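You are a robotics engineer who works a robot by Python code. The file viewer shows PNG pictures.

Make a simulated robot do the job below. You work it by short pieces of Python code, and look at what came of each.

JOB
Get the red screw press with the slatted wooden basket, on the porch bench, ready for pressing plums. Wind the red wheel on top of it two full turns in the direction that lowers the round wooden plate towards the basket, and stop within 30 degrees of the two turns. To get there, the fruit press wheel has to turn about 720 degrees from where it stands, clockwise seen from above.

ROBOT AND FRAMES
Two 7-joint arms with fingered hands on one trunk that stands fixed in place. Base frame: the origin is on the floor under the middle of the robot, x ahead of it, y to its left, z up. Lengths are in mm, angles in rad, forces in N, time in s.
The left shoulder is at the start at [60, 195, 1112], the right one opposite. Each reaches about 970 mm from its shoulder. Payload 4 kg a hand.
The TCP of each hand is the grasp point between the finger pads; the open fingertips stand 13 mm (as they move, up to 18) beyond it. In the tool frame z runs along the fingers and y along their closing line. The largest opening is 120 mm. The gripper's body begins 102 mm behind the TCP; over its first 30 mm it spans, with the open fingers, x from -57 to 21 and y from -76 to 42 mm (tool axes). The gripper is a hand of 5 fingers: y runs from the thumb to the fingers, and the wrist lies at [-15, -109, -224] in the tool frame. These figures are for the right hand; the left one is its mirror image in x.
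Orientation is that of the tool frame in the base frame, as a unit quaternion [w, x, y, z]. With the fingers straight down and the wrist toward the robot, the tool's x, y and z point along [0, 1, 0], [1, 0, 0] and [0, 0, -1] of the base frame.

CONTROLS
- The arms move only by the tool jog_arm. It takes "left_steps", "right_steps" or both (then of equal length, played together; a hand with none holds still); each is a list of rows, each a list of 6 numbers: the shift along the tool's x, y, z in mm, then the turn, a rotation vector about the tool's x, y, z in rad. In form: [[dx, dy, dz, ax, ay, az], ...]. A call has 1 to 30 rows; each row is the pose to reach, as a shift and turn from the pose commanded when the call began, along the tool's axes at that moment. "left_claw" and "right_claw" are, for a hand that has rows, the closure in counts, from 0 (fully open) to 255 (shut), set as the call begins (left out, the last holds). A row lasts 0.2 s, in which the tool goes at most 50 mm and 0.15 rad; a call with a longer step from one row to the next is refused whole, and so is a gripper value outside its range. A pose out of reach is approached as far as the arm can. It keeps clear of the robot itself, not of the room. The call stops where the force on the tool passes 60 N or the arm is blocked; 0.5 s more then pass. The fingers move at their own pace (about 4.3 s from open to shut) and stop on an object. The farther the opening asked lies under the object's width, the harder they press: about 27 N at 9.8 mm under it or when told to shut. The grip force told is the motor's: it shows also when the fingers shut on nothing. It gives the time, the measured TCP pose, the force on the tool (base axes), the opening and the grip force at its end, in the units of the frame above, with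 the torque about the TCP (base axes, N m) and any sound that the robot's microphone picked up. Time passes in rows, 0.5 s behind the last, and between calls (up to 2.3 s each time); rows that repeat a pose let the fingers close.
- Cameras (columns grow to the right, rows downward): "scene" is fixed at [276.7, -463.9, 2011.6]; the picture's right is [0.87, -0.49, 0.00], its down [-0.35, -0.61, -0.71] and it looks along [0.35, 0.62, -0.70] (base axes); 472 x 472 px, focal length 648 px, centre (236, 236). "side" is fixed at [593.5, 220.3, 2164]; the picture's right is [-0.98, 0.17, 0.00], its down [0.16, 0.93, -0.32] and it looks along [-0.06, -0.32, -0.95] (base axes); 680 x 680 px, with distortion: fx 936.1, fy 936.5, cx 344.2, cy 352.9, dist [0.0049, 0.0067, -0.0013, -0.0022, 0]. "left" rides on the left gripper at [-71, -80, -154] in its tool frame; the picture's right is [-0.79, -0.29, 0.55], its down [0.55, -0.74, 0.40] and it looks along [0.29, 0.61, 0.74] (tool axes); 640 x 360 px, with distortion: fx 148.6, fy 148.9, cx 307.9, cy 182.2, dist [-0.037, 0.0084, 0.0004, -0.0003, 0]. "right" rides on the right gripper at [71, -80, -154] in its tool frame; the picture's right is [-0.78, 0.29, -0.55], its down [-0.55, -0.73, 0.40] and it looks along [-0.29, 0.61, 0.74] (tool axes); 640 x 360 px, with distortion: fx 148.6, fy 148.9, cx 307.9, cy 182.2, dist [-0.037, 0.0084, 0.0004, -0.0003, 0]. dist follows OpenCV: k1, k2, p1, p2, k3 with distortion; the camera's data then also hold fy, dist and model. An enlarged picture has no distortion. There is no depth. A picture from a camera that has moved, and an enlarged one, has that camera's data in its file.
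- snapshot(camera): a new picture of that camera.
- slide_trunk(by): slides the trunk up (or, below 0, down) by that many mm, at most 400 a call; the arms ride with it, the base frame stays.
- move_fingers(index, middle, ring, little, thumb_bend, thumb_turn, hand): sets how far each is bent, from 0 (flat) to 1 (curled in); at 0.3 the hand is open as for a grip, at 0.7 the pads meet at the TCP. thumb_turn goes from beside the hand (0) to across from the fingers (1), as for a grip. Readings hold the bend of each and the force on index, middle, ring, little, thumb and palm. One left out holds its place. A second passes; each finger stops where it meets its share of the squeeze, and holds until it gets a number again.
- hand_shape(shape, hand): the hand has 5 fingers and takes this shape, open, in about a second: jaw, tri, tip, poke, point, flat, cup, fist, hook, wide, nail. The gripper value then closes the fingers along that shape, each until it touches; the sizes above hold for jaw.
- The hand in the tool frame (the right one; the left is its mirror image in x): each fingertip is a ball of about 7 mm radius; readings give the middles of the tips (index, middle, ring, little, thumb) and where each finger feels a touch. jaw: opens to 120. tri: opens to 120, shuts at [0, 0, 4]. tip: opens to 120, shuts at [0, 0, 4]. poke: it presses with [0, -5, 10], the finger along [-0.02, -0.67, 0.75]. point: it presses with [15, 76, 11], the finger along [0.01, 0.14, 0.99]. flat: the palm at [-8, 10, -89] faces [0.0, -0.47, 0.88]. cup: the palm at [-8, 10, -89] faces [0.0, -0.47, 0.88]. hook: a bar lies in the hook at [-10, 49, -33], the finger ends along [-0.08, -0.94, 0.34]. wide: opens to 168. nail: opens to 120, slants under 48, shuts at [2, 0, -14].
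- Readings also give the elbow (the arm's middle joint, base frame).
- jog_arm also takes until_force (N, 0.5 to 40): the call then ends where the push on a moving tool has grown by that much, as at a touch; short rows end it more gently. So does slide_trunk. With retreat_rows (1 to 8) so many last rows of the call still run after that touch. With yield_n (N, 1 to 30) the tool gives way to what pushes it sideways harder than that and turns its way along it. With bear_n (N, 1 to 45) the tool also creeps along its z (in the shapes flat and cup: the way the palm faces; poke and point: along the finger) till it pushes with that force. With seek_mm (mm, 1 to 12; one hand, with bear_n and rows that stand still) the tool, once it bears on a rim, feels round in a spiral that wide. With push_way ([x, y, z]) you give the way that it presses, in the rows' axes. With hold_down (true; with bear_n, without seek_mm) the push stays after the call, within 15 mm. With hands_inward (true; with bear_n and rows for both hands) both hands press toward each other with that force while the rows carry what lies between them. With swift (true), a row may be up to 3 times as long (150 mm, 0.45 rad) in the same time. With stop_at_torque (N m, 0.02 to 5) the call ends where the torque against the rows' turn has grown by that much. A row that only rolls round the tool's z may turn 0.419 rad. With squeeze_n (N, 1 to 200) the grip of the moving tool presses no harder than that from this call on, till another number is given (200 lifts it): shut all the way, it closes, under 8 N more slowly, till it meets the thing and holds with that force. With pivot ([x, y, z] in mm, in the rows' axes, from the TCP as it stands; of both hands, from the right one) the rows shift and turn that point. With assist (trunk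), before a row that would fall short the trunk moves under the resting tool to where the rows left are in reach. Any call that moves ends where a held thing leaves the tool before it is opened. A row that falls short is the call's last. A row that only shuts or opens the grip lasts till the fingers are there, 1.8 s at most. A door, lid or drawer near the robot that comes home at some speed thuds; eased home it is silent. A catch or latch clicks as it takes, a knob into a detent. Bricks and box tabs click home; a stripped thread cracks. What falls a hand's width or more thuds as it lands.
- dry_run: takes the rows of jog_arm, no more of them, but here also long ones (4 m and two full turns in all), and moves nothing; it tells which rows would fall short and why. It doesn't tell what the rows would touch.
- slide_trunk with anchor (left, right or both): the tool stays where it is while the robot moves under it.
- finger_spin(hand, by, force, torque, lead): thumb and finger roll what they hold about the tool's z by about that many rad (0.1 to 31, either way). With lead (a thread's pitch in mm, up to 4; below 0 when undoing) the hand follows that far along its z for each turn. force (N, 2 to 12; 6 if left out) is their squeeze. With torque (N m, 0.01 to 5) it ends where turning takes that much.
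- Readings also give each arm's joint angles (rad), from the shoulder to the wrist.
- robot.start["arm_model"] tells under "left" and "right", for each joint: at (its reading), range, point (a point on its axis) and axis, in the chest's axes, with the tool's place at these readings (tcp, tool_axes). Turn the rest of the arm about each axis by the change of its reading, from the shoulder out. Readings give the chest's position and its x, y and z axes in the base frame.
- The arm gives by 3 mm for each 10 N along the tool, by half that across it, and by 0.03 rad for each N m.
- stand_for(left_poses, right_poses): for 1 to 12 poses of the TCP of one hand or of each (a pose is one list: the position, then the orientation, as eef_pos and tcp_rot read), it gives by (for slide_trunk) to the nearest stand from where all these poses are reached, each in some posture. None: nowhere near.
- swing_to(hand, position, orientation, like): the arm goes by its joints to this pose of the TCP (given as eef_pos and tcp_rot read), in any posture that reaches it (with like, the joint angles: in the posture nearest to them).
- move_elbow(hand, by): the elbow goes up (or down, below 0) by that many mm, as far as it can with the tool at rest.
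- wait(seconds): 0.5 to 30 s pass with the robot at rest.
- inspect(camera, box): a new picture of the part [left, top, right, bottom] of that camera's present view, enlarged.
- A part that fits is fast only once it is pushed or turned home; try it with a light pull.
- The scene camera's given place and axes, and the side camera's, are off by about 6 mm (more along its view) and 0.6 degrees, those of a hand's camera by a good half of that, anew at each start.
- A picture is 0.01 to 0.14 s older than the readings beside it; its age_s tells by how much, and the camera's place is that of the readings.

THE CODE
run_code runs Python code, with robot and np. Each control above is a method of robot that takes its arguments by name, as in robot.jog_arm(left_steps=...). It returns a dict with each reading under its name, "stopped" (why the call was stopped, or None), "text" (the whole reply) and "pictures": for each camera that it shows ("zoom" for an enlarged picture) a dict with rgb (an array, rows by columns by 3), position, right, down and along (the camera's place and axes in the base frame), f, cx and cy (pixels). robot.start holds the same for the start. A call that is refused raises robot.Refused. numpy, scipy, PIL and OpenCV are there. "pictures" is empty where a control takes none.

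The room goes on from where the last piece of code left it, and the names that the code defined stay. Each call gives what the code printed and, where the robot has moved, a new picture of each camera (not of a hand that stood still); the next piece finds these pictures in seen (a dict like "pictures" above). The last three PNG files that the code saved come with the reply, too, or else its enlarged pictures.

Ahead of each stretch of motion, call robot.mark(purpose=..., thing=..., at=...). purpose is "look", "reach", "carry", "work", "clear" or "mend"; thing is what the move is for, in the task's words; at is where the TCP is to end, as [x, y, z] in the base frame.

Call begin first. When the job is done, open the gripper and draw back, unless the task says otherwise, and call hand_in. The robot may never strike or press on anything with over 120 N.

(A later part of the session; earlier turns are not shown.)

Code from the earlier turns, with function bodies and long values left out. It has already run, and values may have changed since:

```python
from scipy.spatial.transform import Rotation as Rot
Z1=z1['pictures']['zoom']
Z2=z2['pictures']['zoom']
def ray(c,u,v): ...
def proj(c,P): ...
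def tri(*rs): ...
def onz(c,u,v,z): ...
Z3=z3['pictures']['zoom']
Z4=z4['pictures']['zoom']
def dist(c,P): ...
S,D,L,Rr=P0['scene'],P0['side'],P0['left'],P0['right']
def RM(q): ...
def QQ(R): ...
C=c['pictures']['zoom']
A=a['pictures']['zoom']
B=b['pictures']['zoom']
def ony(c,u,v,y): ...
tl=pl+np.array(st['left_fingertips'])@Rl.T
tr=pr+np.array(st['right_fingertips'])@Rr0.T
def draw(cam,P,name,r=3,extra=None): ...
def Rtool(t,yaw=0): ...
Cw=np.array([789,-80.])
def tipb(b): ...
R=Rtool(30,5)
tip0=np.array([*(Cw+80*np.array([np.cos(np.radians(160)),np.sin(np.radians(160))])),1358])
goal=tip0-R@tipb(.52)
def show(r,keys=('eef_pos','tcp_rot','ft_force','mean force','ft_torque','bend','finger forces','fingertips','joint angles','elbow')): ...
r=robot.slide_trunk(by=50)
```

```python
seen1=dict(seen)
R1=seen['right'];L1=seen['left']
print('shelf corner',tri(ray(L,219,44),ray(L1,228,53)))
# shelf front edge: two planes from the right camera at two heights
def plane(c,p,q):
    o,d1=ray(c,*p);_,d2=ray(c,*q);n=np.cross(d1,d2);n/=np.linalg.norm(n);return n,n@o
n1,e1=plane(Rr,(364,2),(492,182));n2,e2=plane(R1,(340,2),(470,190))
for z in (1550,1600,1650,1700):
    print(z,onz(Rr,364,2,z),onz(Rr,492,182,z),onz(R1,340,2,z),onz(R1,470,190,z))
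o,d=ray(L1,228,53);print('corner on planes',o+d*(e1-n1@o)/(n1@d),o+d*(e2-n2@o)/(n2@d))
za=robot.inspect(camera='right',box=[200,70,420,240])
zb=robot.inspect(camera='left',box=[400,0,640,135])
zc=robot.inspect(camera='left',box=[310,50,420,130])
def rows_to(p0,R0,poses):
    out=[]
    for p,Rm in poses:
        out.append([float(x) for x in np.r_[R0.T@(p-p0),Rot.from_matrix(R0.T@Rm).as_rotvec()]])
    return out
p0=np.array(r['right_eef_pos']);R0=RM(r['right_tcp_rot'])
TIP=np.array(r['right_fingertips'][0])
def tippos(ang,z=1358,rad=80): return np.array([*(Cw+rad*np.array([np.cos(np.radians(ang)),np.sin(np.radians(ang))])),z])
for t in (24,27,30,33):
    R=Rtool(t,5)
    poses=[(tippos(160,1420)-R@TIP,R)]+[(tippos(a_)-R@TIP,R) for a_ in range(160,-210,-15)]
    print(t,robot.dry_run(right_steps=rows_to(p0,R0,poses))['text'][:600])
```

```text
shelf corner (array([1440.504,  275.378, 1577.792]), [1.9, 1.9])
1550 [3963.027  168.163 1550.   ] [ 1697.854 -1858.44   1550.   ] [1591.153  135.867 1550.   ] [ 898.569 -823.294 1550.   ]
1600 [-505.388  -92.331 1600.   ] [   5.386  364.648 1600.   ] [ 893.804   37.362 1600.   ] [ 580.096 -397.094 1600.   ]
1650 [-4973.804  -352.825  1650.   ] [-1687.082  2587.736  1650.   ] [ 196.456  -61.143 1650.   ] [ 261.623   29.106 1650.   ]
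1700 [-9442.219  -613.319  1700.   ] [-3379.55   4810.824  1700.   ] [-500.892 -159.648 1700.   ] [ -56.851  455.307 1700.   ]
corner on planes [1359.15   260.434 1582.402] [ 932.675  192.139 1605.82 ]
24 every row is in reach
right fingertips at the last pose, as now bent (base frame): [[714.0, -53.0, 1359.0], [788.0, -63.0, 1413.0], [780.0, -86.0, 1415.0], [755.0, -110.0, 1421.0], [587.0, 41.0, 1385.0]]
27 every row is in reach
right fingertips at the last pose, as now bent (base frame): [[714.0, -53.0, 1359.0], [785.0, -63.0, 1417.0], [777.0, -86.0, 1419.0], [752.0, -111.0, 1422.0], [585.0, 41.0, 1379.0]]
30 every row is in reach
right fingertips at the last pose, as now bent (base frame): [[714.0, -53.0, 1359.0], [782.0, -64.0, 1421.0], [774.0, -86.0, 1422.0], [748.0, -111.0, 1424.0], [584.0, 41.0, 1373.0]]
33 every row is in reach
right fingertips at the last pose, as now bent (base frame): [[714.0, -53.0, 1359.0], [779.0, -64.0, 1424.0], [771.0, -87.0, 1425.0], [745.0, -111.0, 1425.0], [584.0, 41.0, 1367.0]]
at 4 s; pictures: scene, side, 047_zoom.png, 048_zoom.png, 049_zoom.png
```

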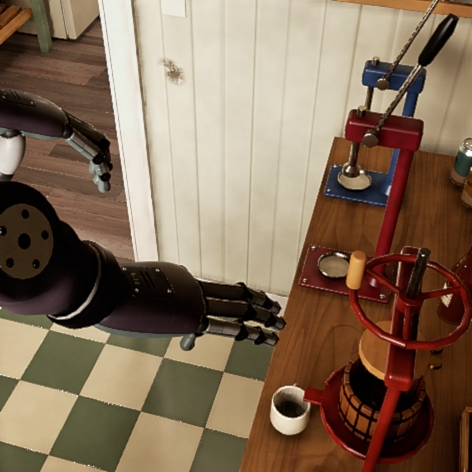

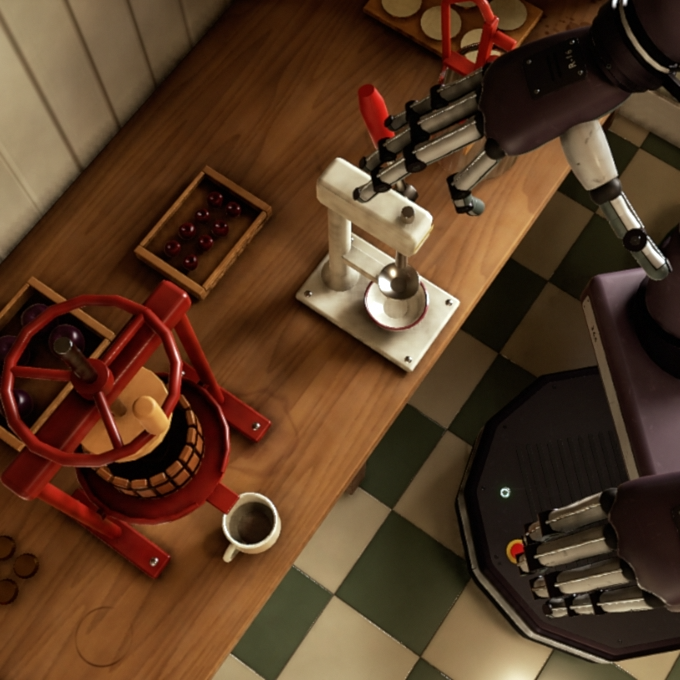

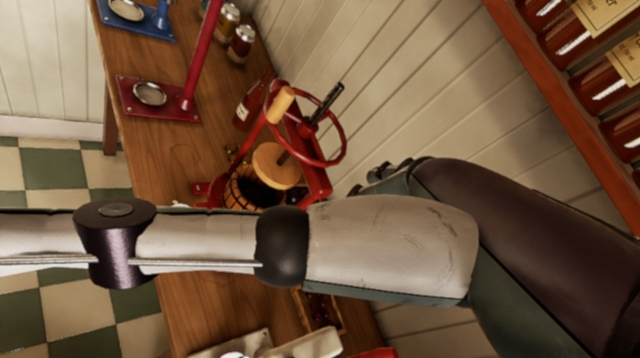

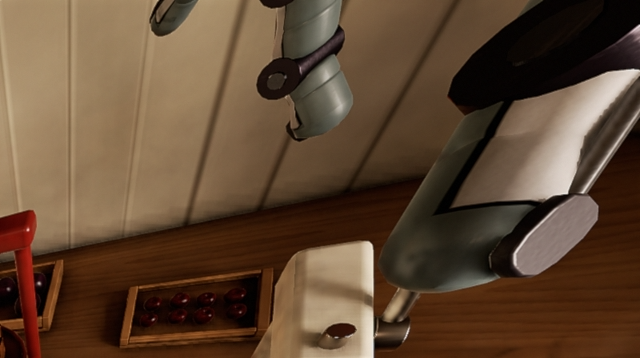

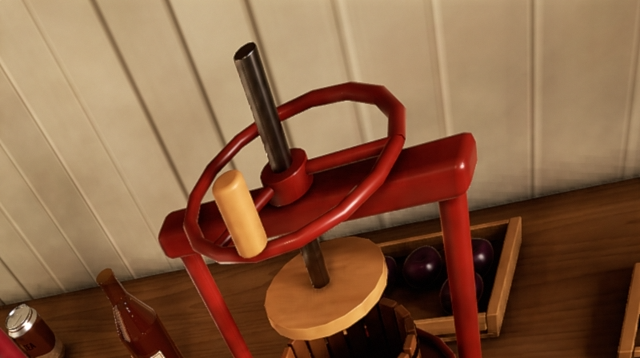

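```python
others=np.array([[-10,125.5,-19],[-33,117.5,-25],[-56.6,93.5,-40]])
def clear(R,T,hs):
    # distance of hand parts from the tube swept by the screw (radius 72..88 about the finger, top hs above the tip)
    parts={'fing':[(p,7.5) for p in others],'thumb':[(np.array([x,-24-x*0.22,-104+x*0.08]),16) for x in (0,15,30,45)],'palm':[(np.array([x,y,-89+(y-10)*0.53]),3) for x in (-45,-20,10) for y in (-20,0,20)]}
    out={}
    for k,l in parts.items():
        m=1e9
        for p,rad in l:
            q=R@(p-T);h=np.hypot(q[0],q[1]);dh=max(72-h,h-88,0);dv=max(q[2]-hs,0)
            m=min(m,np.hypot(dh,dv)-rad)
        out[k]=round(m,1)
    return out
sh=np.array([61,-195,1162.])
for ty in (34,25,19,13,7):
    T=np.array([6.3,ty,5])
    for t in (27,30,33,36):
        R=Rtool(t,5)
        w=tippos(9,1361)+R@(np.array([-15,-109,-224])-T)
        print(ty,t,clear(R,T,48.5),round(np.linalg.norm(w-sh)))
```

```text
34 27 {'fing': np.float64(6.9), 'thumb': np.float64(9.3), 'palm': np.float64(21.2)} 675
34 30 {'fing': np.float64(10.8), 'thumb': np.float64(7.9), 'palm': np.float64(17.5)} 663
34 33 {'fing': np.float64(14.5), 'thumb': np.float64(7.2), 'palm': np.float64(13.3)} 652
34 36 {'fing': np.float64(16.0), 'thumb': np.float64(7.8), 'palm': np.float64(8.9)} 641
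25 27 {'fing': np.float64(11.0), 'thumb': np.float64(8.8), 'palm': np.float64(25.5)} 684
25 30 {'fing': np.float64(15.0), 'thumb': np.float64(6.0), 'palm': np.float64(21.9)} 672
25 33 {'fing': np.float64(18.9), 'thumb': np.float64(4.1), 'palm': np.float64(18.2)} 661
25 36 {'fing': np.float64(20.8), 'thumb': np.float64(3.3), 'palm': np.float64(14.1)} 649
19 27 {'fing': np.float64(13.7), 'thumb': np.float64(9.1), 'palm': np.float64(28.4)} 690
19 30 {'fing': np.float64(18.0), 'thumb': np.float64(6.0), 'palm': np.float64(24.2)} 678
19 33 {'fing': np.float64(22.1), 'thumb': np.float64(3.4), 'palm': np.float64(19.9)} 667
19 36 {'fing': np.float64(24.2), 'thumb': np.float64(1.5), 'palm': np.float64(16.3)} 655
13 27 {'fing': np.float64(16.6), 'thumb': np.float64(10.0), 'palm': np.float64(31.1)} 696
13 30 {'fing': np.float64(21.0), 'thumb': np.float64(6.8), 'palm': np.float64(27.2)} 684
13 33 {'fing': np.float64(25.4), 'thumb': np.float64(3.6), 'palm': np.float64(22.7)} 673
13 36 {'fing': np.float64(27.7), 'thumb': np.float64(1.2), 'palm': np.float64(18.3)} 661
7 27 {'fing': np.float64(20.4), 'thumb': np.float64(11.3), 'palm': np.float64(33.8)} 702
7 30 {'fing': np.float64(24.3), 'thumb': np.float64(7.8), 'palm': np.float64(30.2)} 690
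7 33 {'fing': np.float64(28.7), 'thumb': np.float64(5.0), 'palm': np.float64(26.0)} 679
7 36 {'fing': np.float64(31.2), 'thumb': np.float64(1.6), 'palm': np.float64(21.5)} 667
at 4 s; pictures: none, as the robot has not moved
```

```python
from scipy.spatial.transform import Slerp
RW=Rtool(27,5)
tipA=tippos(163,1388)
pA=tipA-RW@TIP
N=14
sl=Slerp([0,1],Rot.from_matrix([R0,RW]))
poses=[]
for i in range(1,N+1):
    s=0.5-0.5*np.cos(np.pi*i/N)
    p=p0+(pA-p0)*s
    p[2]=p0[2]+(pA[2]-p0[2])*s**1.6
    poses.append((p,sl(s).as_matrix()))
rows=rows_to(p0,R0,poses)
print(np.linalg.norm(np.diff(np.array([[0]*6]+rows)[:,:3],axis=0),axis=1))
print(robot.dry_run(right_steps=rows)['text'])
robot.mark(purpose='reach',thing='knob of the red wheel',at=[float(x) for x in pA])
r=robot.jog_arm(right_steps=rows)
show(r)
def tipw(r): return np.array(r['right_eef_pos'])+RM(r['right_tcp_rot'])@np.array(r['right_fingertips'][0])
print(tipw(r),tipA,pA,Rot.from_matrix(RW.T@RM(r['right_tcp_rot'])).as_rotvec())
y1=robot.inspect(camera='scene',box=[290,190,472,372])
y2=robot.inspect(camera='side',box=[0,260,240,500])
y3=robot.inspect(camera='left',box=[300,30,440,130])
```

```text
[ 3.611 10.679 17.308 23.234 28.203 31.962 34.273 34.932 33.804 30.849
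 26.146 19.903 12.456  4.24 ]
every row is in reach
right fingertips at the last pose, as now bent (base frame): [[713.0, -57.0, 1389.0], [784.0, -67.0, 1447.0], [776.0, -90.0, 1449.0], [750.0, -114.0, 1452.0], [584.0, 37.0, 1409.0]]
t 7.1 stopped None
   eef_pos [680.8, -66.0, 1377.6]
   tcp_rot [0.157, 0.656, 0.718, 0.171]
   ft_force [0.0, 0.5, 0.7]
   ft_torque [0.01, 0.0, 0.03]
   bend [0.52, 0.03, 0.03, 0.03, 0.02, 0.03]
   finger forces [0.0, 0.0, 0.0, 0.1, 0.0, 0.1]
   fingertips [[6.5, 34.3, 4.9], [-10.7, 122.6, -14.7], [-32.6, 114.7, -21.0], [-55.2, 92.5, -36.7], [123.4, -47.5, -103.2]]
   joint angles [-0.415, 0.204, 0.113, 1.71, -1.285, 0.581, 1.117]
   elbow [156.9, -267.5, 1496.8]
  | right joints allow a turn about the tool's z of: [1.92, -0.349]
  | trunk travel left (down, up): [-584.0, 6.0]
  | chest position: [1.8, 1.0, 1160.8]
[ 712.898  -56.567 1388.713] [ 712.496  -56.61  1388.   ] [ 680.401  -65.943 1376.794] [ 0.003  0.    -0.003]
at 7 s; pictures: scene, right, side, 057_zoom.png, 058_zoom.png, 059_zoom.png
```

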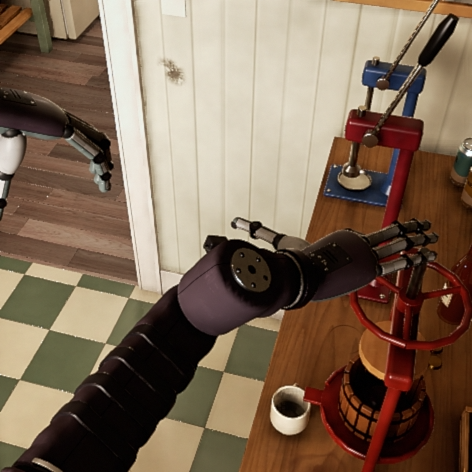

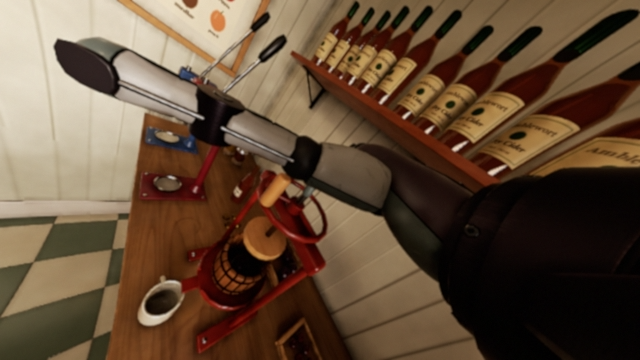

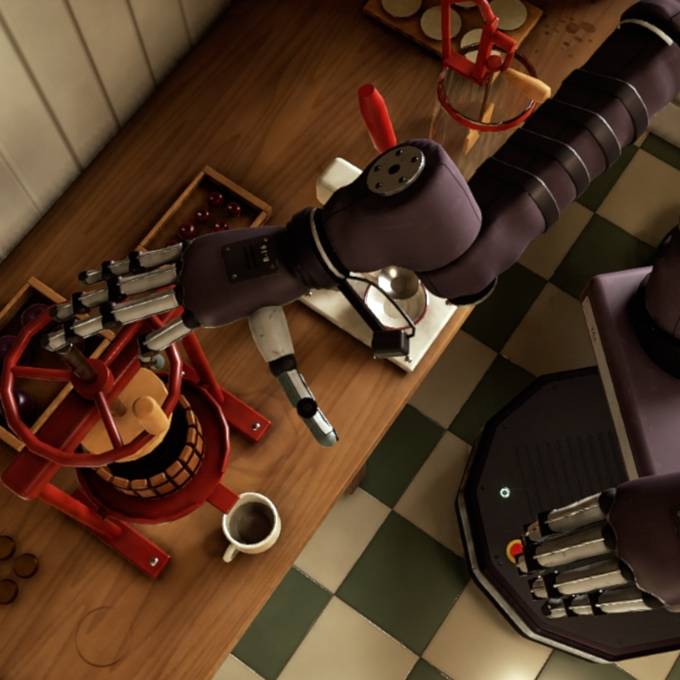

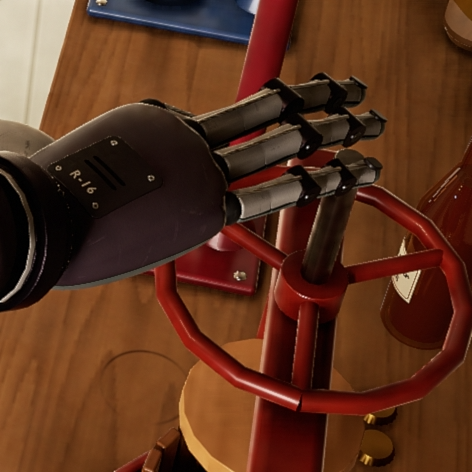

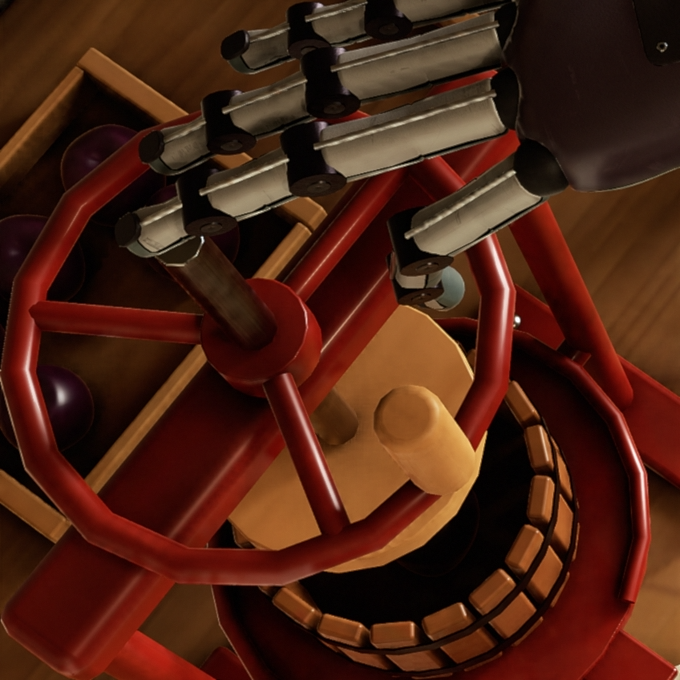

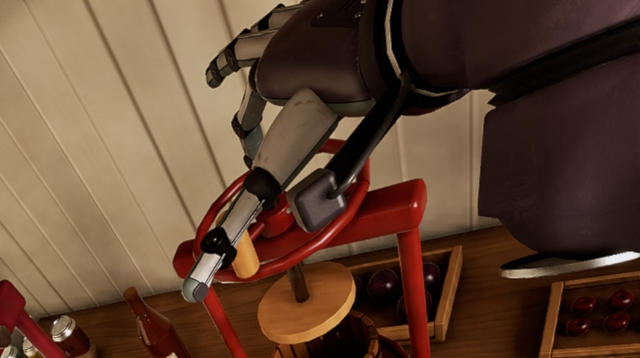

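```python
rA=r
y4=robot.inspect(camera='right',box=[236,160,356,250])
Y1,Y2,Y3,Y4=[y['pictures']['zoom'] for y in (y1,y2,y3,y4)]
def tipsw(r,h='right'): return np.array(r[h+'_eef_pos'])+np.array(r[h+'_fingertips'])@RM(r[h+'_tcp_rot']).T
T5=tipsw(rA);print(T5)
draw(Y1,T5,'a.png',2);draw(Y2,T5,'b.png',2);draw(Y4,T5,'c.png',2)
print(Y4['rgb'].shape)
for c_ in (Y1,Y2,Y3,Y4): print(proj(c_,T5))
```

```text
[[ 712.898  -56.567 1388.713]
 [ 784.083  -67.355 1446.1  ]
 [ 776.195  -90.053 1448.177]
 [ 751.435 -114.973 1452.182]
 [ 581.081   48.987 1448.085]]
(358, 640, 3)
[[ 218.44   207.081]
 [ 365.983   88.861]
 [ 386.514  119.861]
 [ 384.611  165.274]
 [-113.511   83.744]]
[[435.389 302.003]
 [145.187 245.524]
 [164.711 165.526]
 [239.638  67.914]
 [911.245 515.405]]
[[271.121 174.808]
 [216.165  69.809]
 [245.058  44.173]
 [290.     13.399]
 [196.409 281.337]]
[[ 360.719  129.533]
 [ 478.543  -26.347]
 [ 523.496    8.555]
 [ 587.301   59.859]
 [-449.169 -358.304]]
at 7 s; pictures: a.png, b.png, c.png
```

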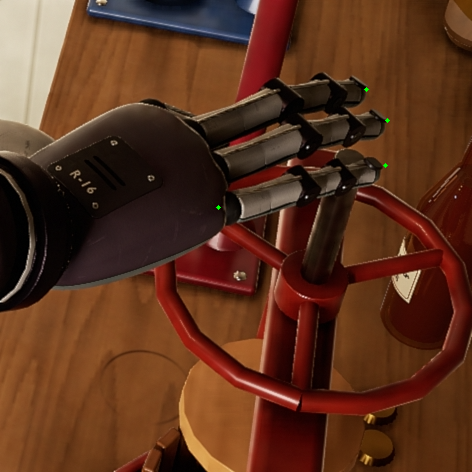

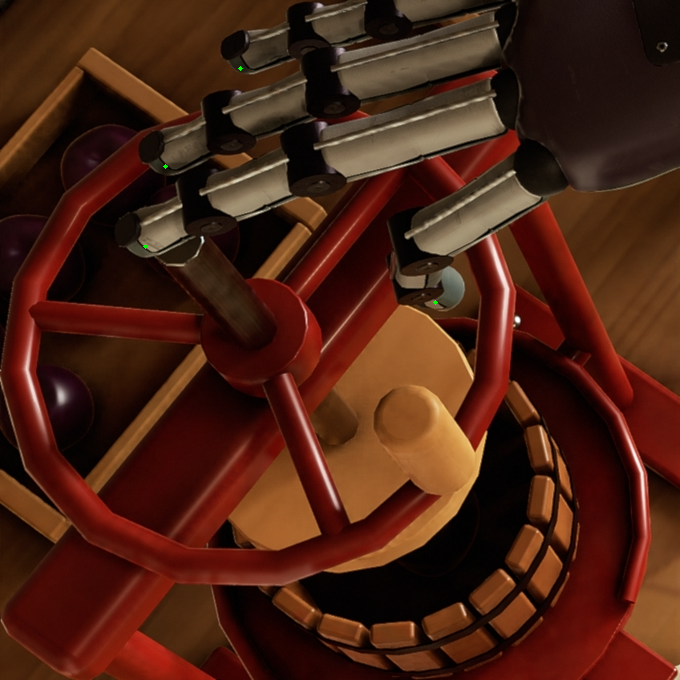

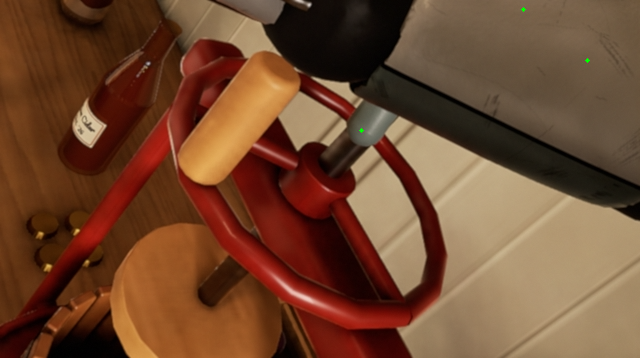

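```python
from scipy.optimize import least_squares
ZA,ZB,ZC=[y['pictures']['zoom'] for y in (za,zb,zc)]
def adj(c,x):
    M=np.stack([c['right'],c['down'],c['along']],1)
    M2=M@Rot.from_rotvec(x[3:]).as_matrix()
    d=dict(c);d['position']=np.array(c['position'])+M@x[:3];d['right'],d['down'],d['along']=M2.T
    return d
idx={'scene':0,'side':1,'left':2,'right':3}
tip_up=np.array([396.6,-114.7,1488.1])+R0@TIP
known=[('scene',Y1,T5[1],(353,95),3),('scene',Y1,T5[2],(373,127),3),('scene',Y1,T5[3],(370,173),3),
('side',Y2,T5[0],(441,290),4),('side',Y2,T5[1],(146,236),4),('side',Y2,T5[2],(167,155),4),('side',Y2,T5[3],(245,55),4),
('right',Y4,T5[0],(364,130),3),('left',Y3,T5[4],(196,288),3),('left',Y3,T5[1],(217,76),3),
('scene',A,tr[4],(76,372),4),('scene',C,tl[0],(368,359),4),('side',B,tr[4],(591,412),4),('side',B,tr[0],(218,489),4),('left',ZB,tip_up,(323,110),4)]
obs={'screw':[('scene',Z1,(316,104)),('side',Z2,(212,222)),('left',Z3,(236,39)),('right',Z4,(409,50)),('left',ZC,(245,51)),('right',ZA,(340,86))],
'knob':[('scene',Z1,(98,113)),('side',Z2,(487,428)),('left',Z3,(222,135)),('right',Z4,(331,57)),('left',ZC,(227,181)),('right',Y4,(281,68)),('right',ZA,(288,91))],
'hub':[('scene',Z1,(270,252)),('side',Z2,(303,325)),('left',Z3,(266,132)),('right',Z4,(358,114)),('left',ZC,(282,165)),('right',Y4,(330,166))],
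'kb':[('scene',Z1,(80,210)),('side',Z2,(533,487)),('right',Y4,(203,163)),('left',ZC,(251,243))],
'plate':[('side',Z2,(403,440)),('right',Y4,(210,294)),('left',ZC,(320,281)),('left',Z3,(294,220)),('right',Z4,(311,177))]}
def model(g):
    cx,cy,zs,zh,zp,kx,ky,zk,zb_=g
    return {'screw':[cx,cy,zs],'hub':[cx,cy,zh],'plate':[cx,cy,zp],'knob':[kx,ky,zk],'kb':[kx,ky,zb_]}
def res(x):
    X=x[:24].reshape(4,6);m=model(x[24:]);o=[]
    for n,c_,P,uv,s in known: o+=list((proj(adj(c_,X[idx[n]]),P)[0]-uv)/s)
    for k,l in obs.items():
        for n,c_,uv in l: o+=list((proj(adj(c_,X[idx[n]]),np.array(m[k]))[0]-uv)/(3.5 if k=='kb' else 2))
    for i,f in enumerate((1,1,.55,.55)):
        o+=list(X[i,:3]/(np.array([4,4,7])*f))+list(X[i,3:]/(np.radians(.45)*f))
    return np.array(o)
sol=least_squares(res,np.r_[np.zeros(24),785,-78,1409,1322,1180,727,-22,1381,1324],x_scale=np.r_[np.tile([1,1,1,.002,.002,.002],4),np.ones(9)])
g=sol.x[24:];XC=sol.x[:24].reshape(4,6)
print(g,np.sqrt(np.diag(np.linalg.inv(sol.jac.T@sol.jac)))[24:]);print(XC);print(np.round(sol.fun,1))
print('radius',np.hypot(g[5]-g[0],g[6]-g[1]),'angle',np.degrees(np.arctan2(g[6]-g[1],g[5]-g[0])))
def cam(n,c_): return adj(c_,XC[idx[n]])
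# thumb outline in the tool frame
pT,RT=np.array(rA['right_eef_pos']),RM(rA['right_tcp_rot'])
sd,rc=cam('side',seen['side']),cam('right',seen['right']);lc=cam('left',Y3)
for n,a_,b_,c_ in [('mcp',(283,365),(307,157),(262,183)),('ip',(307,407),(215,112),(218,246)),('root',(266,312),(384,183),(316,103))]:
    p,e=tri(ray(sd,*a_),ray(rc,*b_),ray(lc,*c_));print(n,RT.T@(p-pT),e)
for n,a_,c_ in [('idx pip',(418,240),(246,122)),('idx dip',(415,280),(256,157)),('idx mcp',(535,168),(258,78))]:
    p,e=tri(ray(cam('side',Y2),*a_),ray(lc,*c_));print(n,RT.T@(p-pT),p-T5[0],e)
```

```text
[ 785.114  -77.594 1410.335 1322.927 1204.17   728.033  -21.239 1381.292
 1324.706] [0.723 0.566 1.019 1.154 1.774 0.682 0.546 0.949 1.514]
[[-0.48  -0.962  4.989  0.001  0.011 -0.006]
 [-0.077  1.062  4.979 -0.003 -0.002  0.001]
 [-0.658 -0.56  -5.418  0.001  0.    -0.001]
 [-0.611  0.077 -3.523  0.001 -0.002 -0.001]]
[-0.8  0.1 -0.6 -0.2 -0.3 -0.3 -0.5 -0.   0.3 -0.7 -0.1 -0.6 -0.8 -0.2
 -0.1 -0.3 -0.  -0.1 -0.4  0.7 -1.  -0.3  0.6  0.4 -0.8 -0.   0.5  0.3
  0.4  0.2  0.2  0.   0.1 -0.2 -0.2 -0.2  0.1  0.2 -0.5  0.6 -0.  -0.4
  0.5  1.3  0.6  0.9  0.  -1.1 -0.  -0.6 -0.7 -0.6  0.  -0.2  0.2 -0.2
  0.5 -1.   0.2  0.4  0.  -1.1  0.4 -0.   0.1  0.9 -0.2  0.8 -0.1 -0.5
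 -0.5 -0.4  0.   0.3  0.6  0.8 -0.1 -0.3  0.4 -0.1  0.2  0.1  0.9 -0.5
 -1.4  0.4 -0.1 -0.2  0.7  0.1  1.4 -0.8 -0.   0.3  0.7 -0.4 -0.3  0.1
 -0.3 -0.3 -1.4  0.3  0.1 -0.3 -0.3  0.  -0.9  0.1 -0.5 -0.3]
radius 80.21326860474477 angle 135.36652060663127
mcp [  59.747  -27.606 -105.503] [1.1, 0.4, 0.7]
ip [  99.015  -38.548 -106.22 ] [1.4, 1.0, 0.4]
root [  17.899  -20.166 -117.042] [2.0, 1.9, 0.8]
idx pip [ 10.087  54.694 -42.731] [-3.631  3.332 51.703] [0.8, 0.8]
idx dip [  9.33   47.35  -13.035] [ 3.272  3.161 21.892] [0.4, 0.4]
idx mcp [ 12.312  35.547 -92.434] [-43.206   2.036  87.397] [1.2, 1.2]
at 7 s; pictures: none, as the robot has not moved
```

```python
Cw=g[:2].copy();ZW=1363.0;A0=135.4
cmd=[pA.copy(),RW.copy()]
def go(poses,**kw):
    rows=rows_to(cmd[0],cmd[1],poses)
    r=robot.jog_arm(right_steps=rows,**kw)
    if r['stopped'] is None: cmd[0],cmd[1]=poses[-1][0].copy(),poses[-1][1].copy()
    else: cmd[0],cmd[1]=np.array(r['right_eef_pos']),RM(r['right_tcp_rot'])
    return r
def state(r):
    T=tipw(r);d=T[:2]-Cw;an=np.arctan2(d[1],d[0]);F=np.array(r['right_ft_force'])
    print('tip angle %.1f radius %.1f z %.1f | F tangential %.1f radial %.1f z %.1f'%(np.degrees(an),np.hypot(*d),T[2],F[:2]@[-np.sin(an),np.cos(an)],F[:2]@[np.cos(an),np.sin(an)],F[2]), 'tcp err',np.array(r['right_eef_pos'])-cmd[0])
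RW=Rtool(34,5)
poses=[]
for i in range(1,7):
    s=i/6;Rm=Rtool(27+7*min(1,s*1.3),5)
    poses.append((tippos(163-8*s**2,1388+(ZW-1388)*np.sin(s*np.pi/2),76+4*s)-Rm@TIP,Rm))
robot.mark(purpose='reach',thing='knob of the red wheel',at=[float(x) for x in poses[-1][0]])
r=go(poses,until_force=5)
show(r);state(r)
if r['stopped'] is None and max(r['right_finger forces'])<1:
    poses=[(tippos(a_,ZW)-RW@TIP,RW) for a_ in np.linspace(155,120,11)[1:]]
    robot.mark(purpose='work',thing='red wheel of the fruit press',at=[float(x) for x in poses[-1][0]])
    r=go(poses,until_force=22)
    show(r);state(r)
y2=robot.inspect(camera='side',box=[0,260,240,500])
y4=robot.inspect(camera='right',box=[236,140,396,260])
```

```text
t 9.8 stopped None
   eef_pos [683.3, -52.7, 1348.4]
   tcp_rot [0.197, 0.644, 0.707, 0.217]
   ft_force [0.3, -0.2, -0.1]
   ft_torque [0.02, 0.01, -0.02]
   bend [0.52, 0.03, 0.03, 0.03, 0.02, 0.03]
   finger forces [0.1, 0.0, 0.1, 0.1, 0.0, 0.1]
   fingertips [[6.5, 34.3, 4.9], [-10.7, 122.6, -14.7], [-32.6, 114.7, -21.0], [-55.2, 92.5, -36.7], [123.4, -47.5, -103.2]]
   joint angles [-0.398, 0.18, 0.038, 1.895, -1.838, 0.456, 1.656]
   elbow [152.9, -274.1, 1492.9]
  | right joints allow a turn about the tool's z of: [2.269, -0.349]
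  | trunk travel left (down, up): [-584.0, 6.0]
  | chest position: [1.7, 0.9, 1160.8]
tip angle 154.4 radius 79.2 z 1363.6 | F tangential 0.1 radial -0.4 z -0.1 tcp err [1.181 0.277 0.518]
t 12.5 stopped None
   eef_pos [715.6, -17.4, 1349.7]
   tcp_rot [0.197, 0.644, 0.707, 0.217]
   ft_force [-0.2, -0.2, -0.3]
   ft_torque [-0.01, 0.0, 0.0]
   bend [0.52, 0.03, 0.03, 0.03, 0.02, 0.03]
   finger forces [0.0, 0.0, 0.0, 0.0, 0.1, 0.0]
   fingertips [[5.7, 32.6, 5.1], [-10.7, 122.6, -14.7], [-32.6, 114.7, -21.0], [-55.2, 92.5, -36.7], [123.4, -47.5, -103.2]]
   joint angles [-0.428, 0.309, 0.056, 1.759, -1.791, 0.497, 1.616]
   elbow [190.1, -249.0, 1487.2]
  | right joints allow a turn about the tool's z of: [1.92, -0.349]
  | trunk travel left (down, up): [-584.0, 6.0]
  | chest position: [1.8, 1.1, 1160.8]
tip angle 120.4 radius 79.6 z 1363.7 | F tangential 0.3 radial -0.1 z -0.3 tcp err [0.976 0.105 1.818]
at 12 s; pictures: scene, right, side, 064_zoom.png, 065_zoom.png
```

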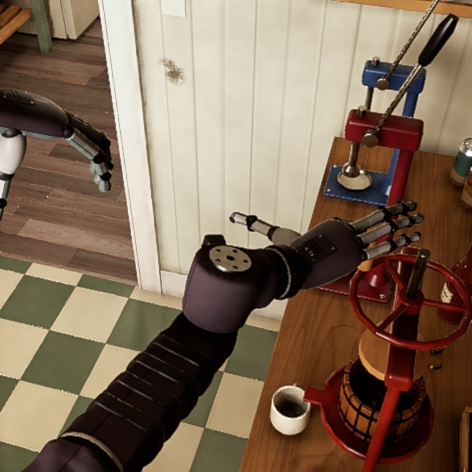

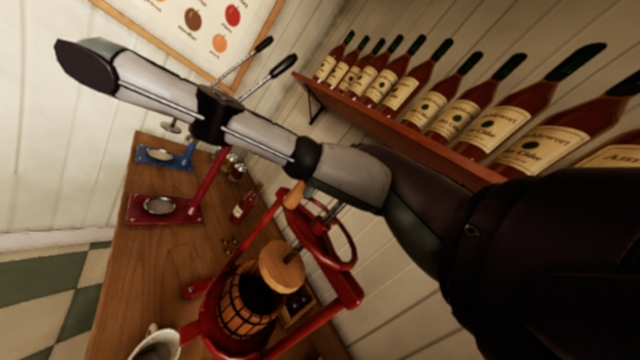

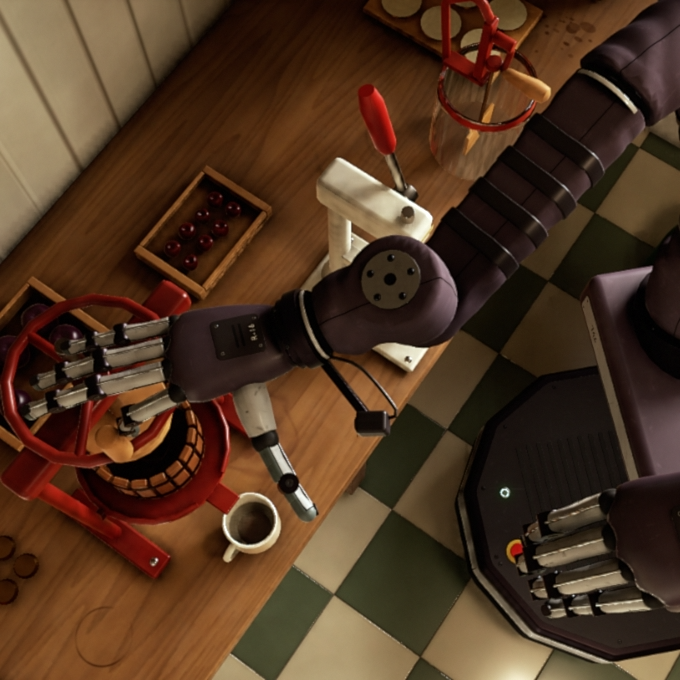

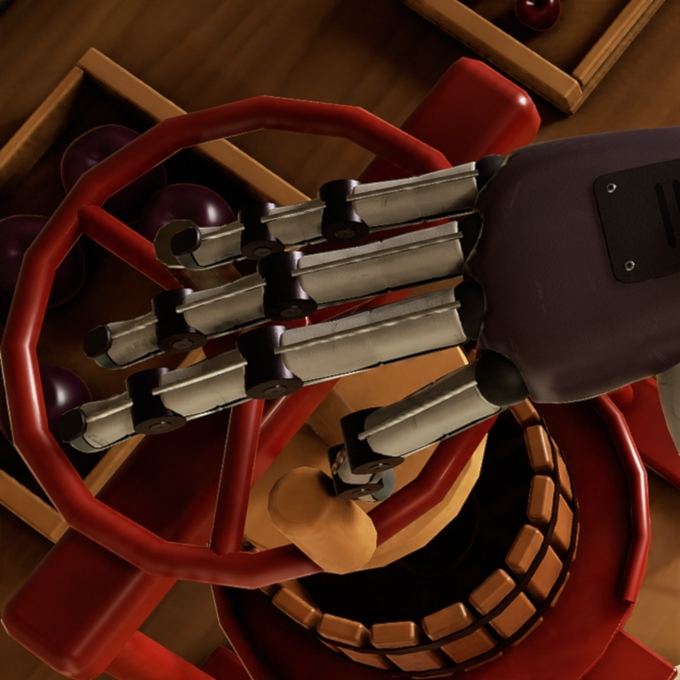

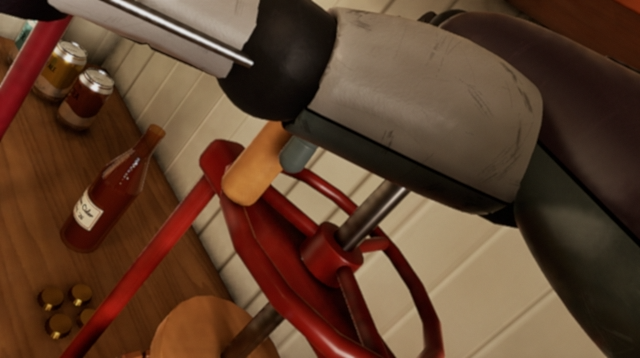

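```python
def knobang(y,u,v,z=1381.3):
    p=onz(cam('side',y['pictures']['zoom']),u,v,z);d=p[:2]-Cw;return np.degrees(np.arctan2(d[1],d[0])),np.hypot(*d)
print(knobang(y2,297,496))
def arc(a0,a1,n): return [(tippos(a_,ZW)-RW@TIP,RW) for a_ in np.linspace(a0,a1,n+1)[1:]]
poses=arc(120,-60,30)
print(robot.dry_run(right_steps=rows_to(cmd[0],cmd[1],poses))['text'])
robot.mark(purpose='work',thing='red wheel of the fruit press',at=[float(x) for x in poses[-1][0]])
r=go(poses,until_force=18)
show(r);state(r)
y2=robot.inspect(camera='side',box=[0,240,240,480])
y4=robot.inspect(camera='right',box=[200,140,400,290])
y3=robot.inspect(camera='left',box=[300,20,440,120])
```

```text
(np.float64(106.11234844354045), np.float64(78.97656490737549))
every row is in reach
right fingertips at the last pose, as now bent (base frame): [[825.0, -148.0, 1362.0], [889.0, -158.0, 1430.0], [881.0, -181.0, 1431.0], [855.0, -205.0, 1431.0], [687.0, -42.0, 1408.0]]
t 23.1 stopped None
   eef_pos [796.4, -156.6, 1347.8]
   tcp_rot [0.197, 0.644, 0.707, 0.217]
   ft_force [0.0, 0.6, 0.0]
   ft_torque [0.03, 0.04, 0.04]
   bend [0.55, 0.03, 0.03, 0.03, 0.02, 0.03]
   finger forces [0.8, 0.0, 0.0, 0.1, 0.0, 0.0]
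   fingertips [[2.7, 28.4, 4.3], [-10.7, 122.6, -14.7], [-32.6, 114.7, -21.0], [-55.2, 92.5, -36.7], [123.4, -47.5, -103.2]]
   joint angles [-0.201, 0.377, 0.016, 1.534, -1.536, 0.232, 1.241]
   elbow [222.4, -268.4, 1469.5]
  | right_touch: [[1.2, 24.0, 1.1], -, -, -, -]
  | right joints allow a turn about the tool's z of: [1.571, 0.0]
  | trunk travel left (down, up): [-584.0, 6.0]
  | chest position: [2.1, 0.8, 1160.8]
tip angle -63.5 radius 82.6 z 1360.2 | F tangential 0.3 radial -0.5 z 0.0 tcp err [ 1.776 -0.531 -0.082]
at 23 s; pictures: scene, right, side, 069_zoom.png, 070_zoom.png, 071_zoom.png
```

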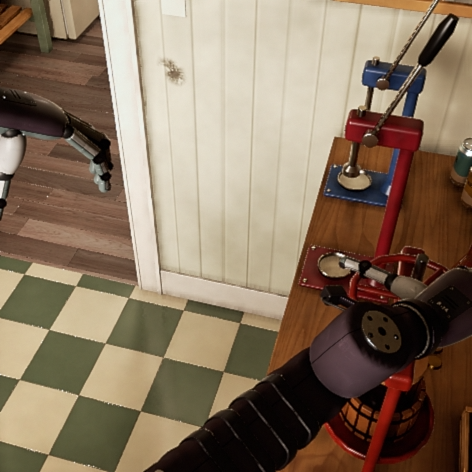

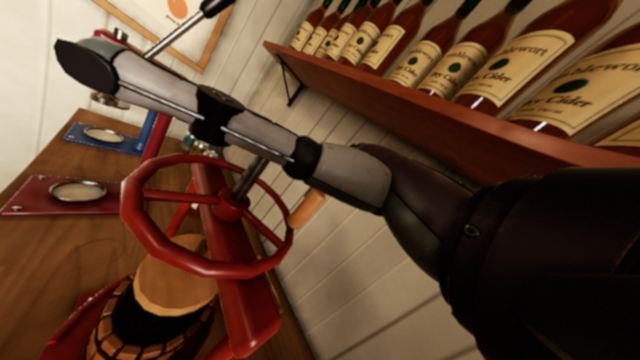

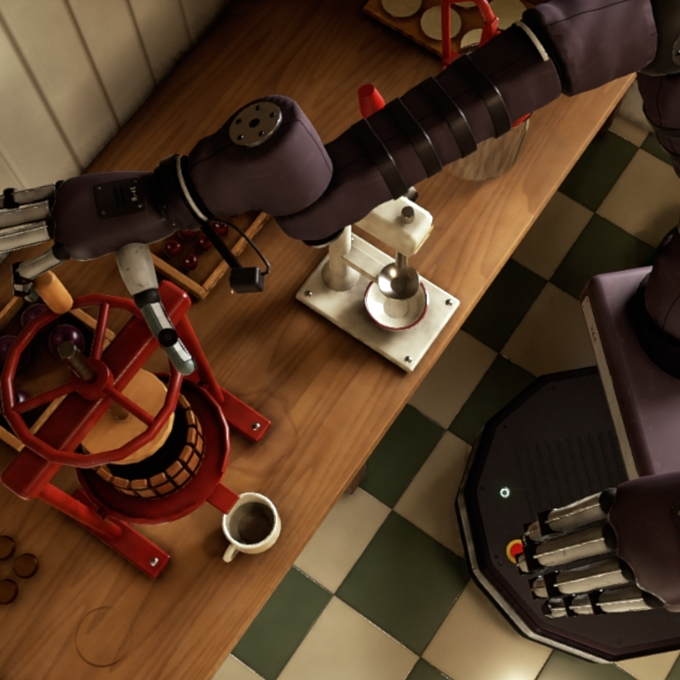

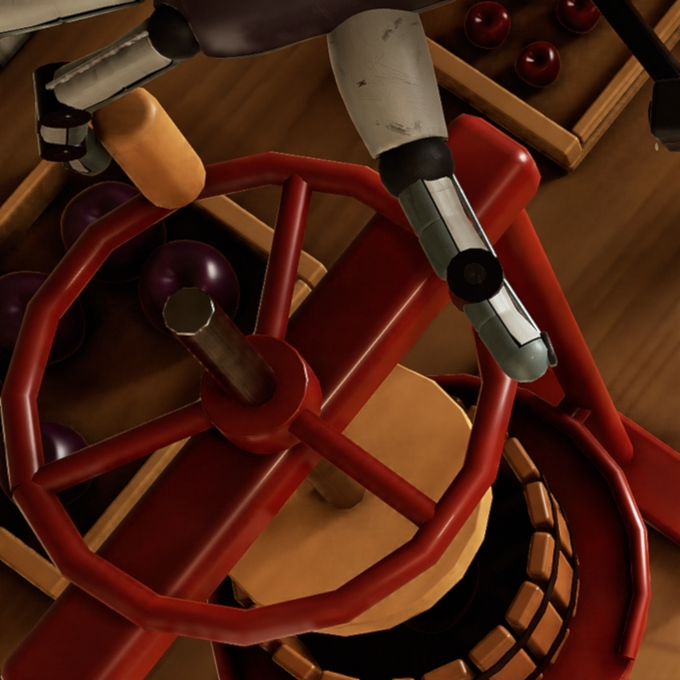

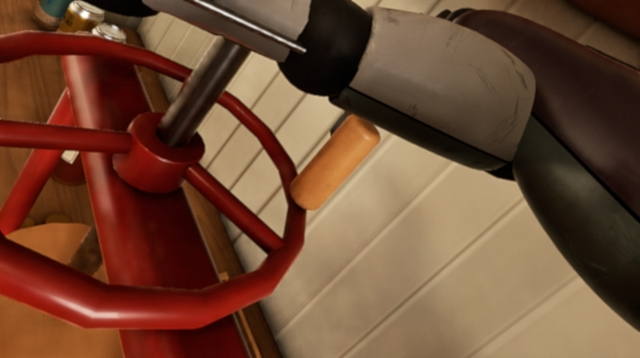

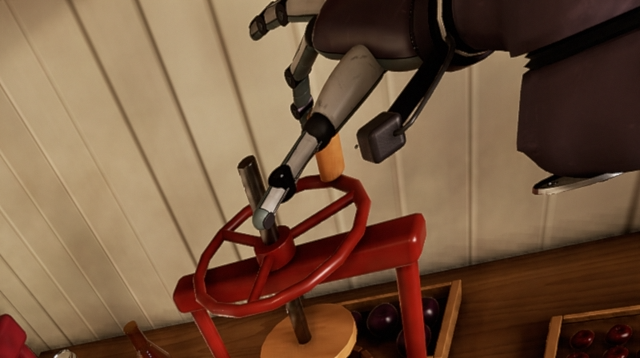

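```python
print(knobang(y2,125,115))
cur={'a':-60.,'tip':TIP.copy(),'yaw':5.}
def arc2(a1,n,yaw=None):
    T1=np.array(r['right_fingertips'][0]);y1_=cur['yaw'] if yaw is None else yaw
    out=[]
    for i in range(1,n+1):
        s=i/n;k=min(1,i/4)
        Rm=Rtool(34,cur['yaw']+(y1_-cur['yaw'])*s)
        out.append((tippos(cur['a']+(a1-cur['a'])*s,ZW-2)-np.array([1.,0,0])*(k if cur['a']==-60 else 1)-Rm@(cur['tip']+(T1-cur['tip'])*k),Rm))
    return out,{'a':a1,'tip':T1,'yaw':y1_}
poses,nxt=arc2(-180,16,-4)
print(robot.dry_run(right_steps=rows_to(cmd[0],cmd[1],poses))['text'])
robot.mark(purpose='work',thing='red wheel of the fruit press',at=[float(x) for x in poses[-1][0]])
r=go(poses);cur=nxt
show(r);state(r)
y2=robot.inspect(camera='side',box=[0,240,240,480])
y4=robot.inspect(camera='right',box=[200,140,400,290])
```

```text
(np.float64(-76.08591311456293), np.float64(78.28471320858344))
every row is in reach
right fingertips at the last pose, as now bent (base frame): [[705.0, -78.0, 1362.0], [771.0, -95.0, 1431.0], [760.0, -116.0, 1431.0], [730.0, -137.0, 1432.0], [589.0, 51.0, 1409.0]]
t 26.8 stopped None
   eef_pos [677.0, -77.5, 1348.3]
   tcp_rot [0.212, 0.699, 0.653, 0.202]
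   ft_force [0.6, -0.9, -0.6]
   ft_torque [0.01, 0.02, -0.03]
   bend [0.55, 0.03, 0.03, 0.03, 0.02, 0.03]
   finger forces [0.9, 0.1, 0.1, 0.1, 0.1, 0.1]
   fingertips [[1.0, 29.0, 5.1], [-10.7, 122.6, -14.7], [-32.6, 114.7, -21.0], [-55.2, 92.5, -36.7], [123.4, -47.5, -103.2]]
   joint angles [-0.368, 0.173, 0.103, 1.916, -1.81, 0.642, 1.696]
   elbow [148.8, -274.1, 1493.7]
  | right_touch: [[8.3, 37.3, -5.4], -, -, -, -]
  | right joints allow a turn about the tool's z of: [2.269, -0.524]
  | trunk travel left (down, up): [-584.0, 6.0]
  | chest position: [1.7, 0.8, 1160.8]
tip angle -179.5 radius 81.2 z 1360.3 | F tangential 0.9 radial -0.6 z -0.6 tcp err [-1.04   0.978 -0.384]
at 27 s; pictures: scene, right, side, 075_zoom.png, 076_zoom.png
```

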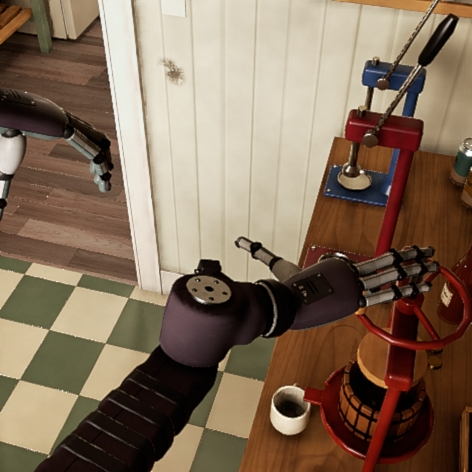

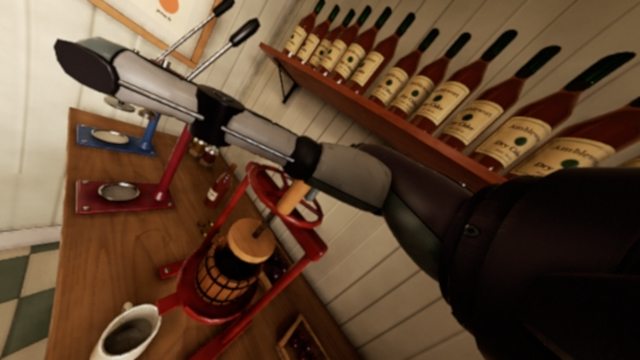

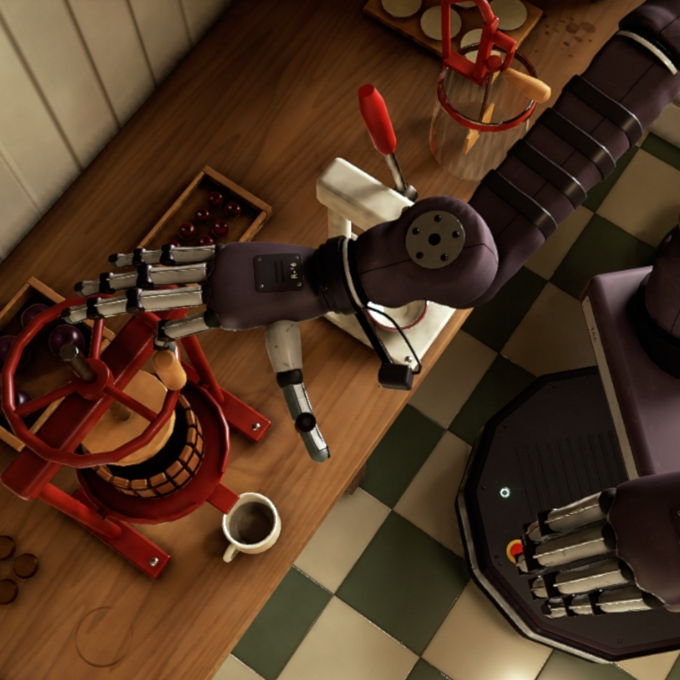

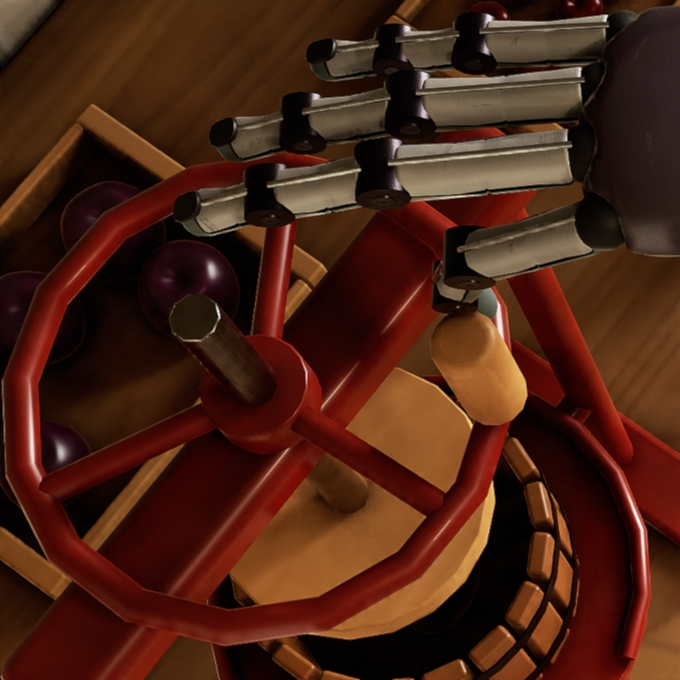

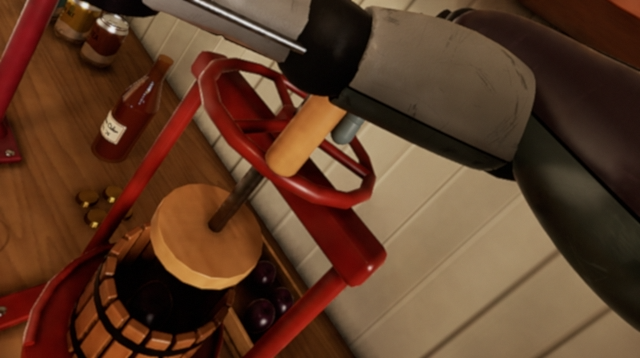

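```python
print(knobang(y2,463,339))
poses,nxt=arc2(-390,26,-4)
print(robot.dry_run(right_steps=rows_to(cmd[0],cmd[1],poses))['text'])
robot.mark(purpose='work',thing='red wheel of the fruit press',at=[float(x) for x in poses[-1][0]])
r=go(poses);cur=nxt
show(r);state(r)
y2=robot.inspect(camera='side',box=[0,240,240,480])
y4=robot.inspect(camera='right',box=[200,140,400,290])
y3=robot.inspect(camera='left',box=[300,20,440,120])
```

```text
(np.float64(167.6380747471935), np.float64(80.4845684757491))
every row is in reach
right fingertips at the last pose, as now bent (base frame): [[854.0, -117.0, 1362.0], [920.0, -133.0, 1432.0], [908.0, -154.0, 1432.0], [879.0, -174.0, 1432.0], [737.0, 13.0, 1409.0]]
t 32.7 stopped None
   eef_pos [827.4, -114.2, 1349.7]
   tcp_rot [0.213, 0.697, 0.654, 0.202]
   ft_force [0.2, 0.6, -0.3]
   ft_torque [-0.02, 0.02, 0.04]
   bend [0.56, 0.03, 0.03, 0.03, 0.02, 0.03]
   finger forces [1.1, 0.1, 0.1, 0.0, 0.0, 0.0]
   fingertips [[1.7, 28.3, 3.3], [-10.7, 122.6, -14.7], [-32.6, 114.7, -21.0], [-55.2, 92.5, -36.7], [123.4, -47.5, -103.2]]
   joint angles [-0.25, 0.529, 0.098, 1.374, -1.627, 0.499, 1.375]
   elbow [263.6, -239.0, 1450.6]
  | right_touch: [[-4.4, 26.6, 2.2], -, -, -, -]
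  | right joints allow a turn about the tool's z of: [1.222, -0.349]
  | trunk travel left (down, up): [-584.0, 6.0]
  | chest position: [2.2, 1.2, 1160.8]
tip angle -28.4 radius 76.9 z 1362.9 | F tangential 0.6 radial -0.1 z -0.3 tcp err [0.902 2.516 0.689]
at 33 s; pictures: scene, right, side, 080_zoom.png, 081_zoom.png, 082_zoom.png
```

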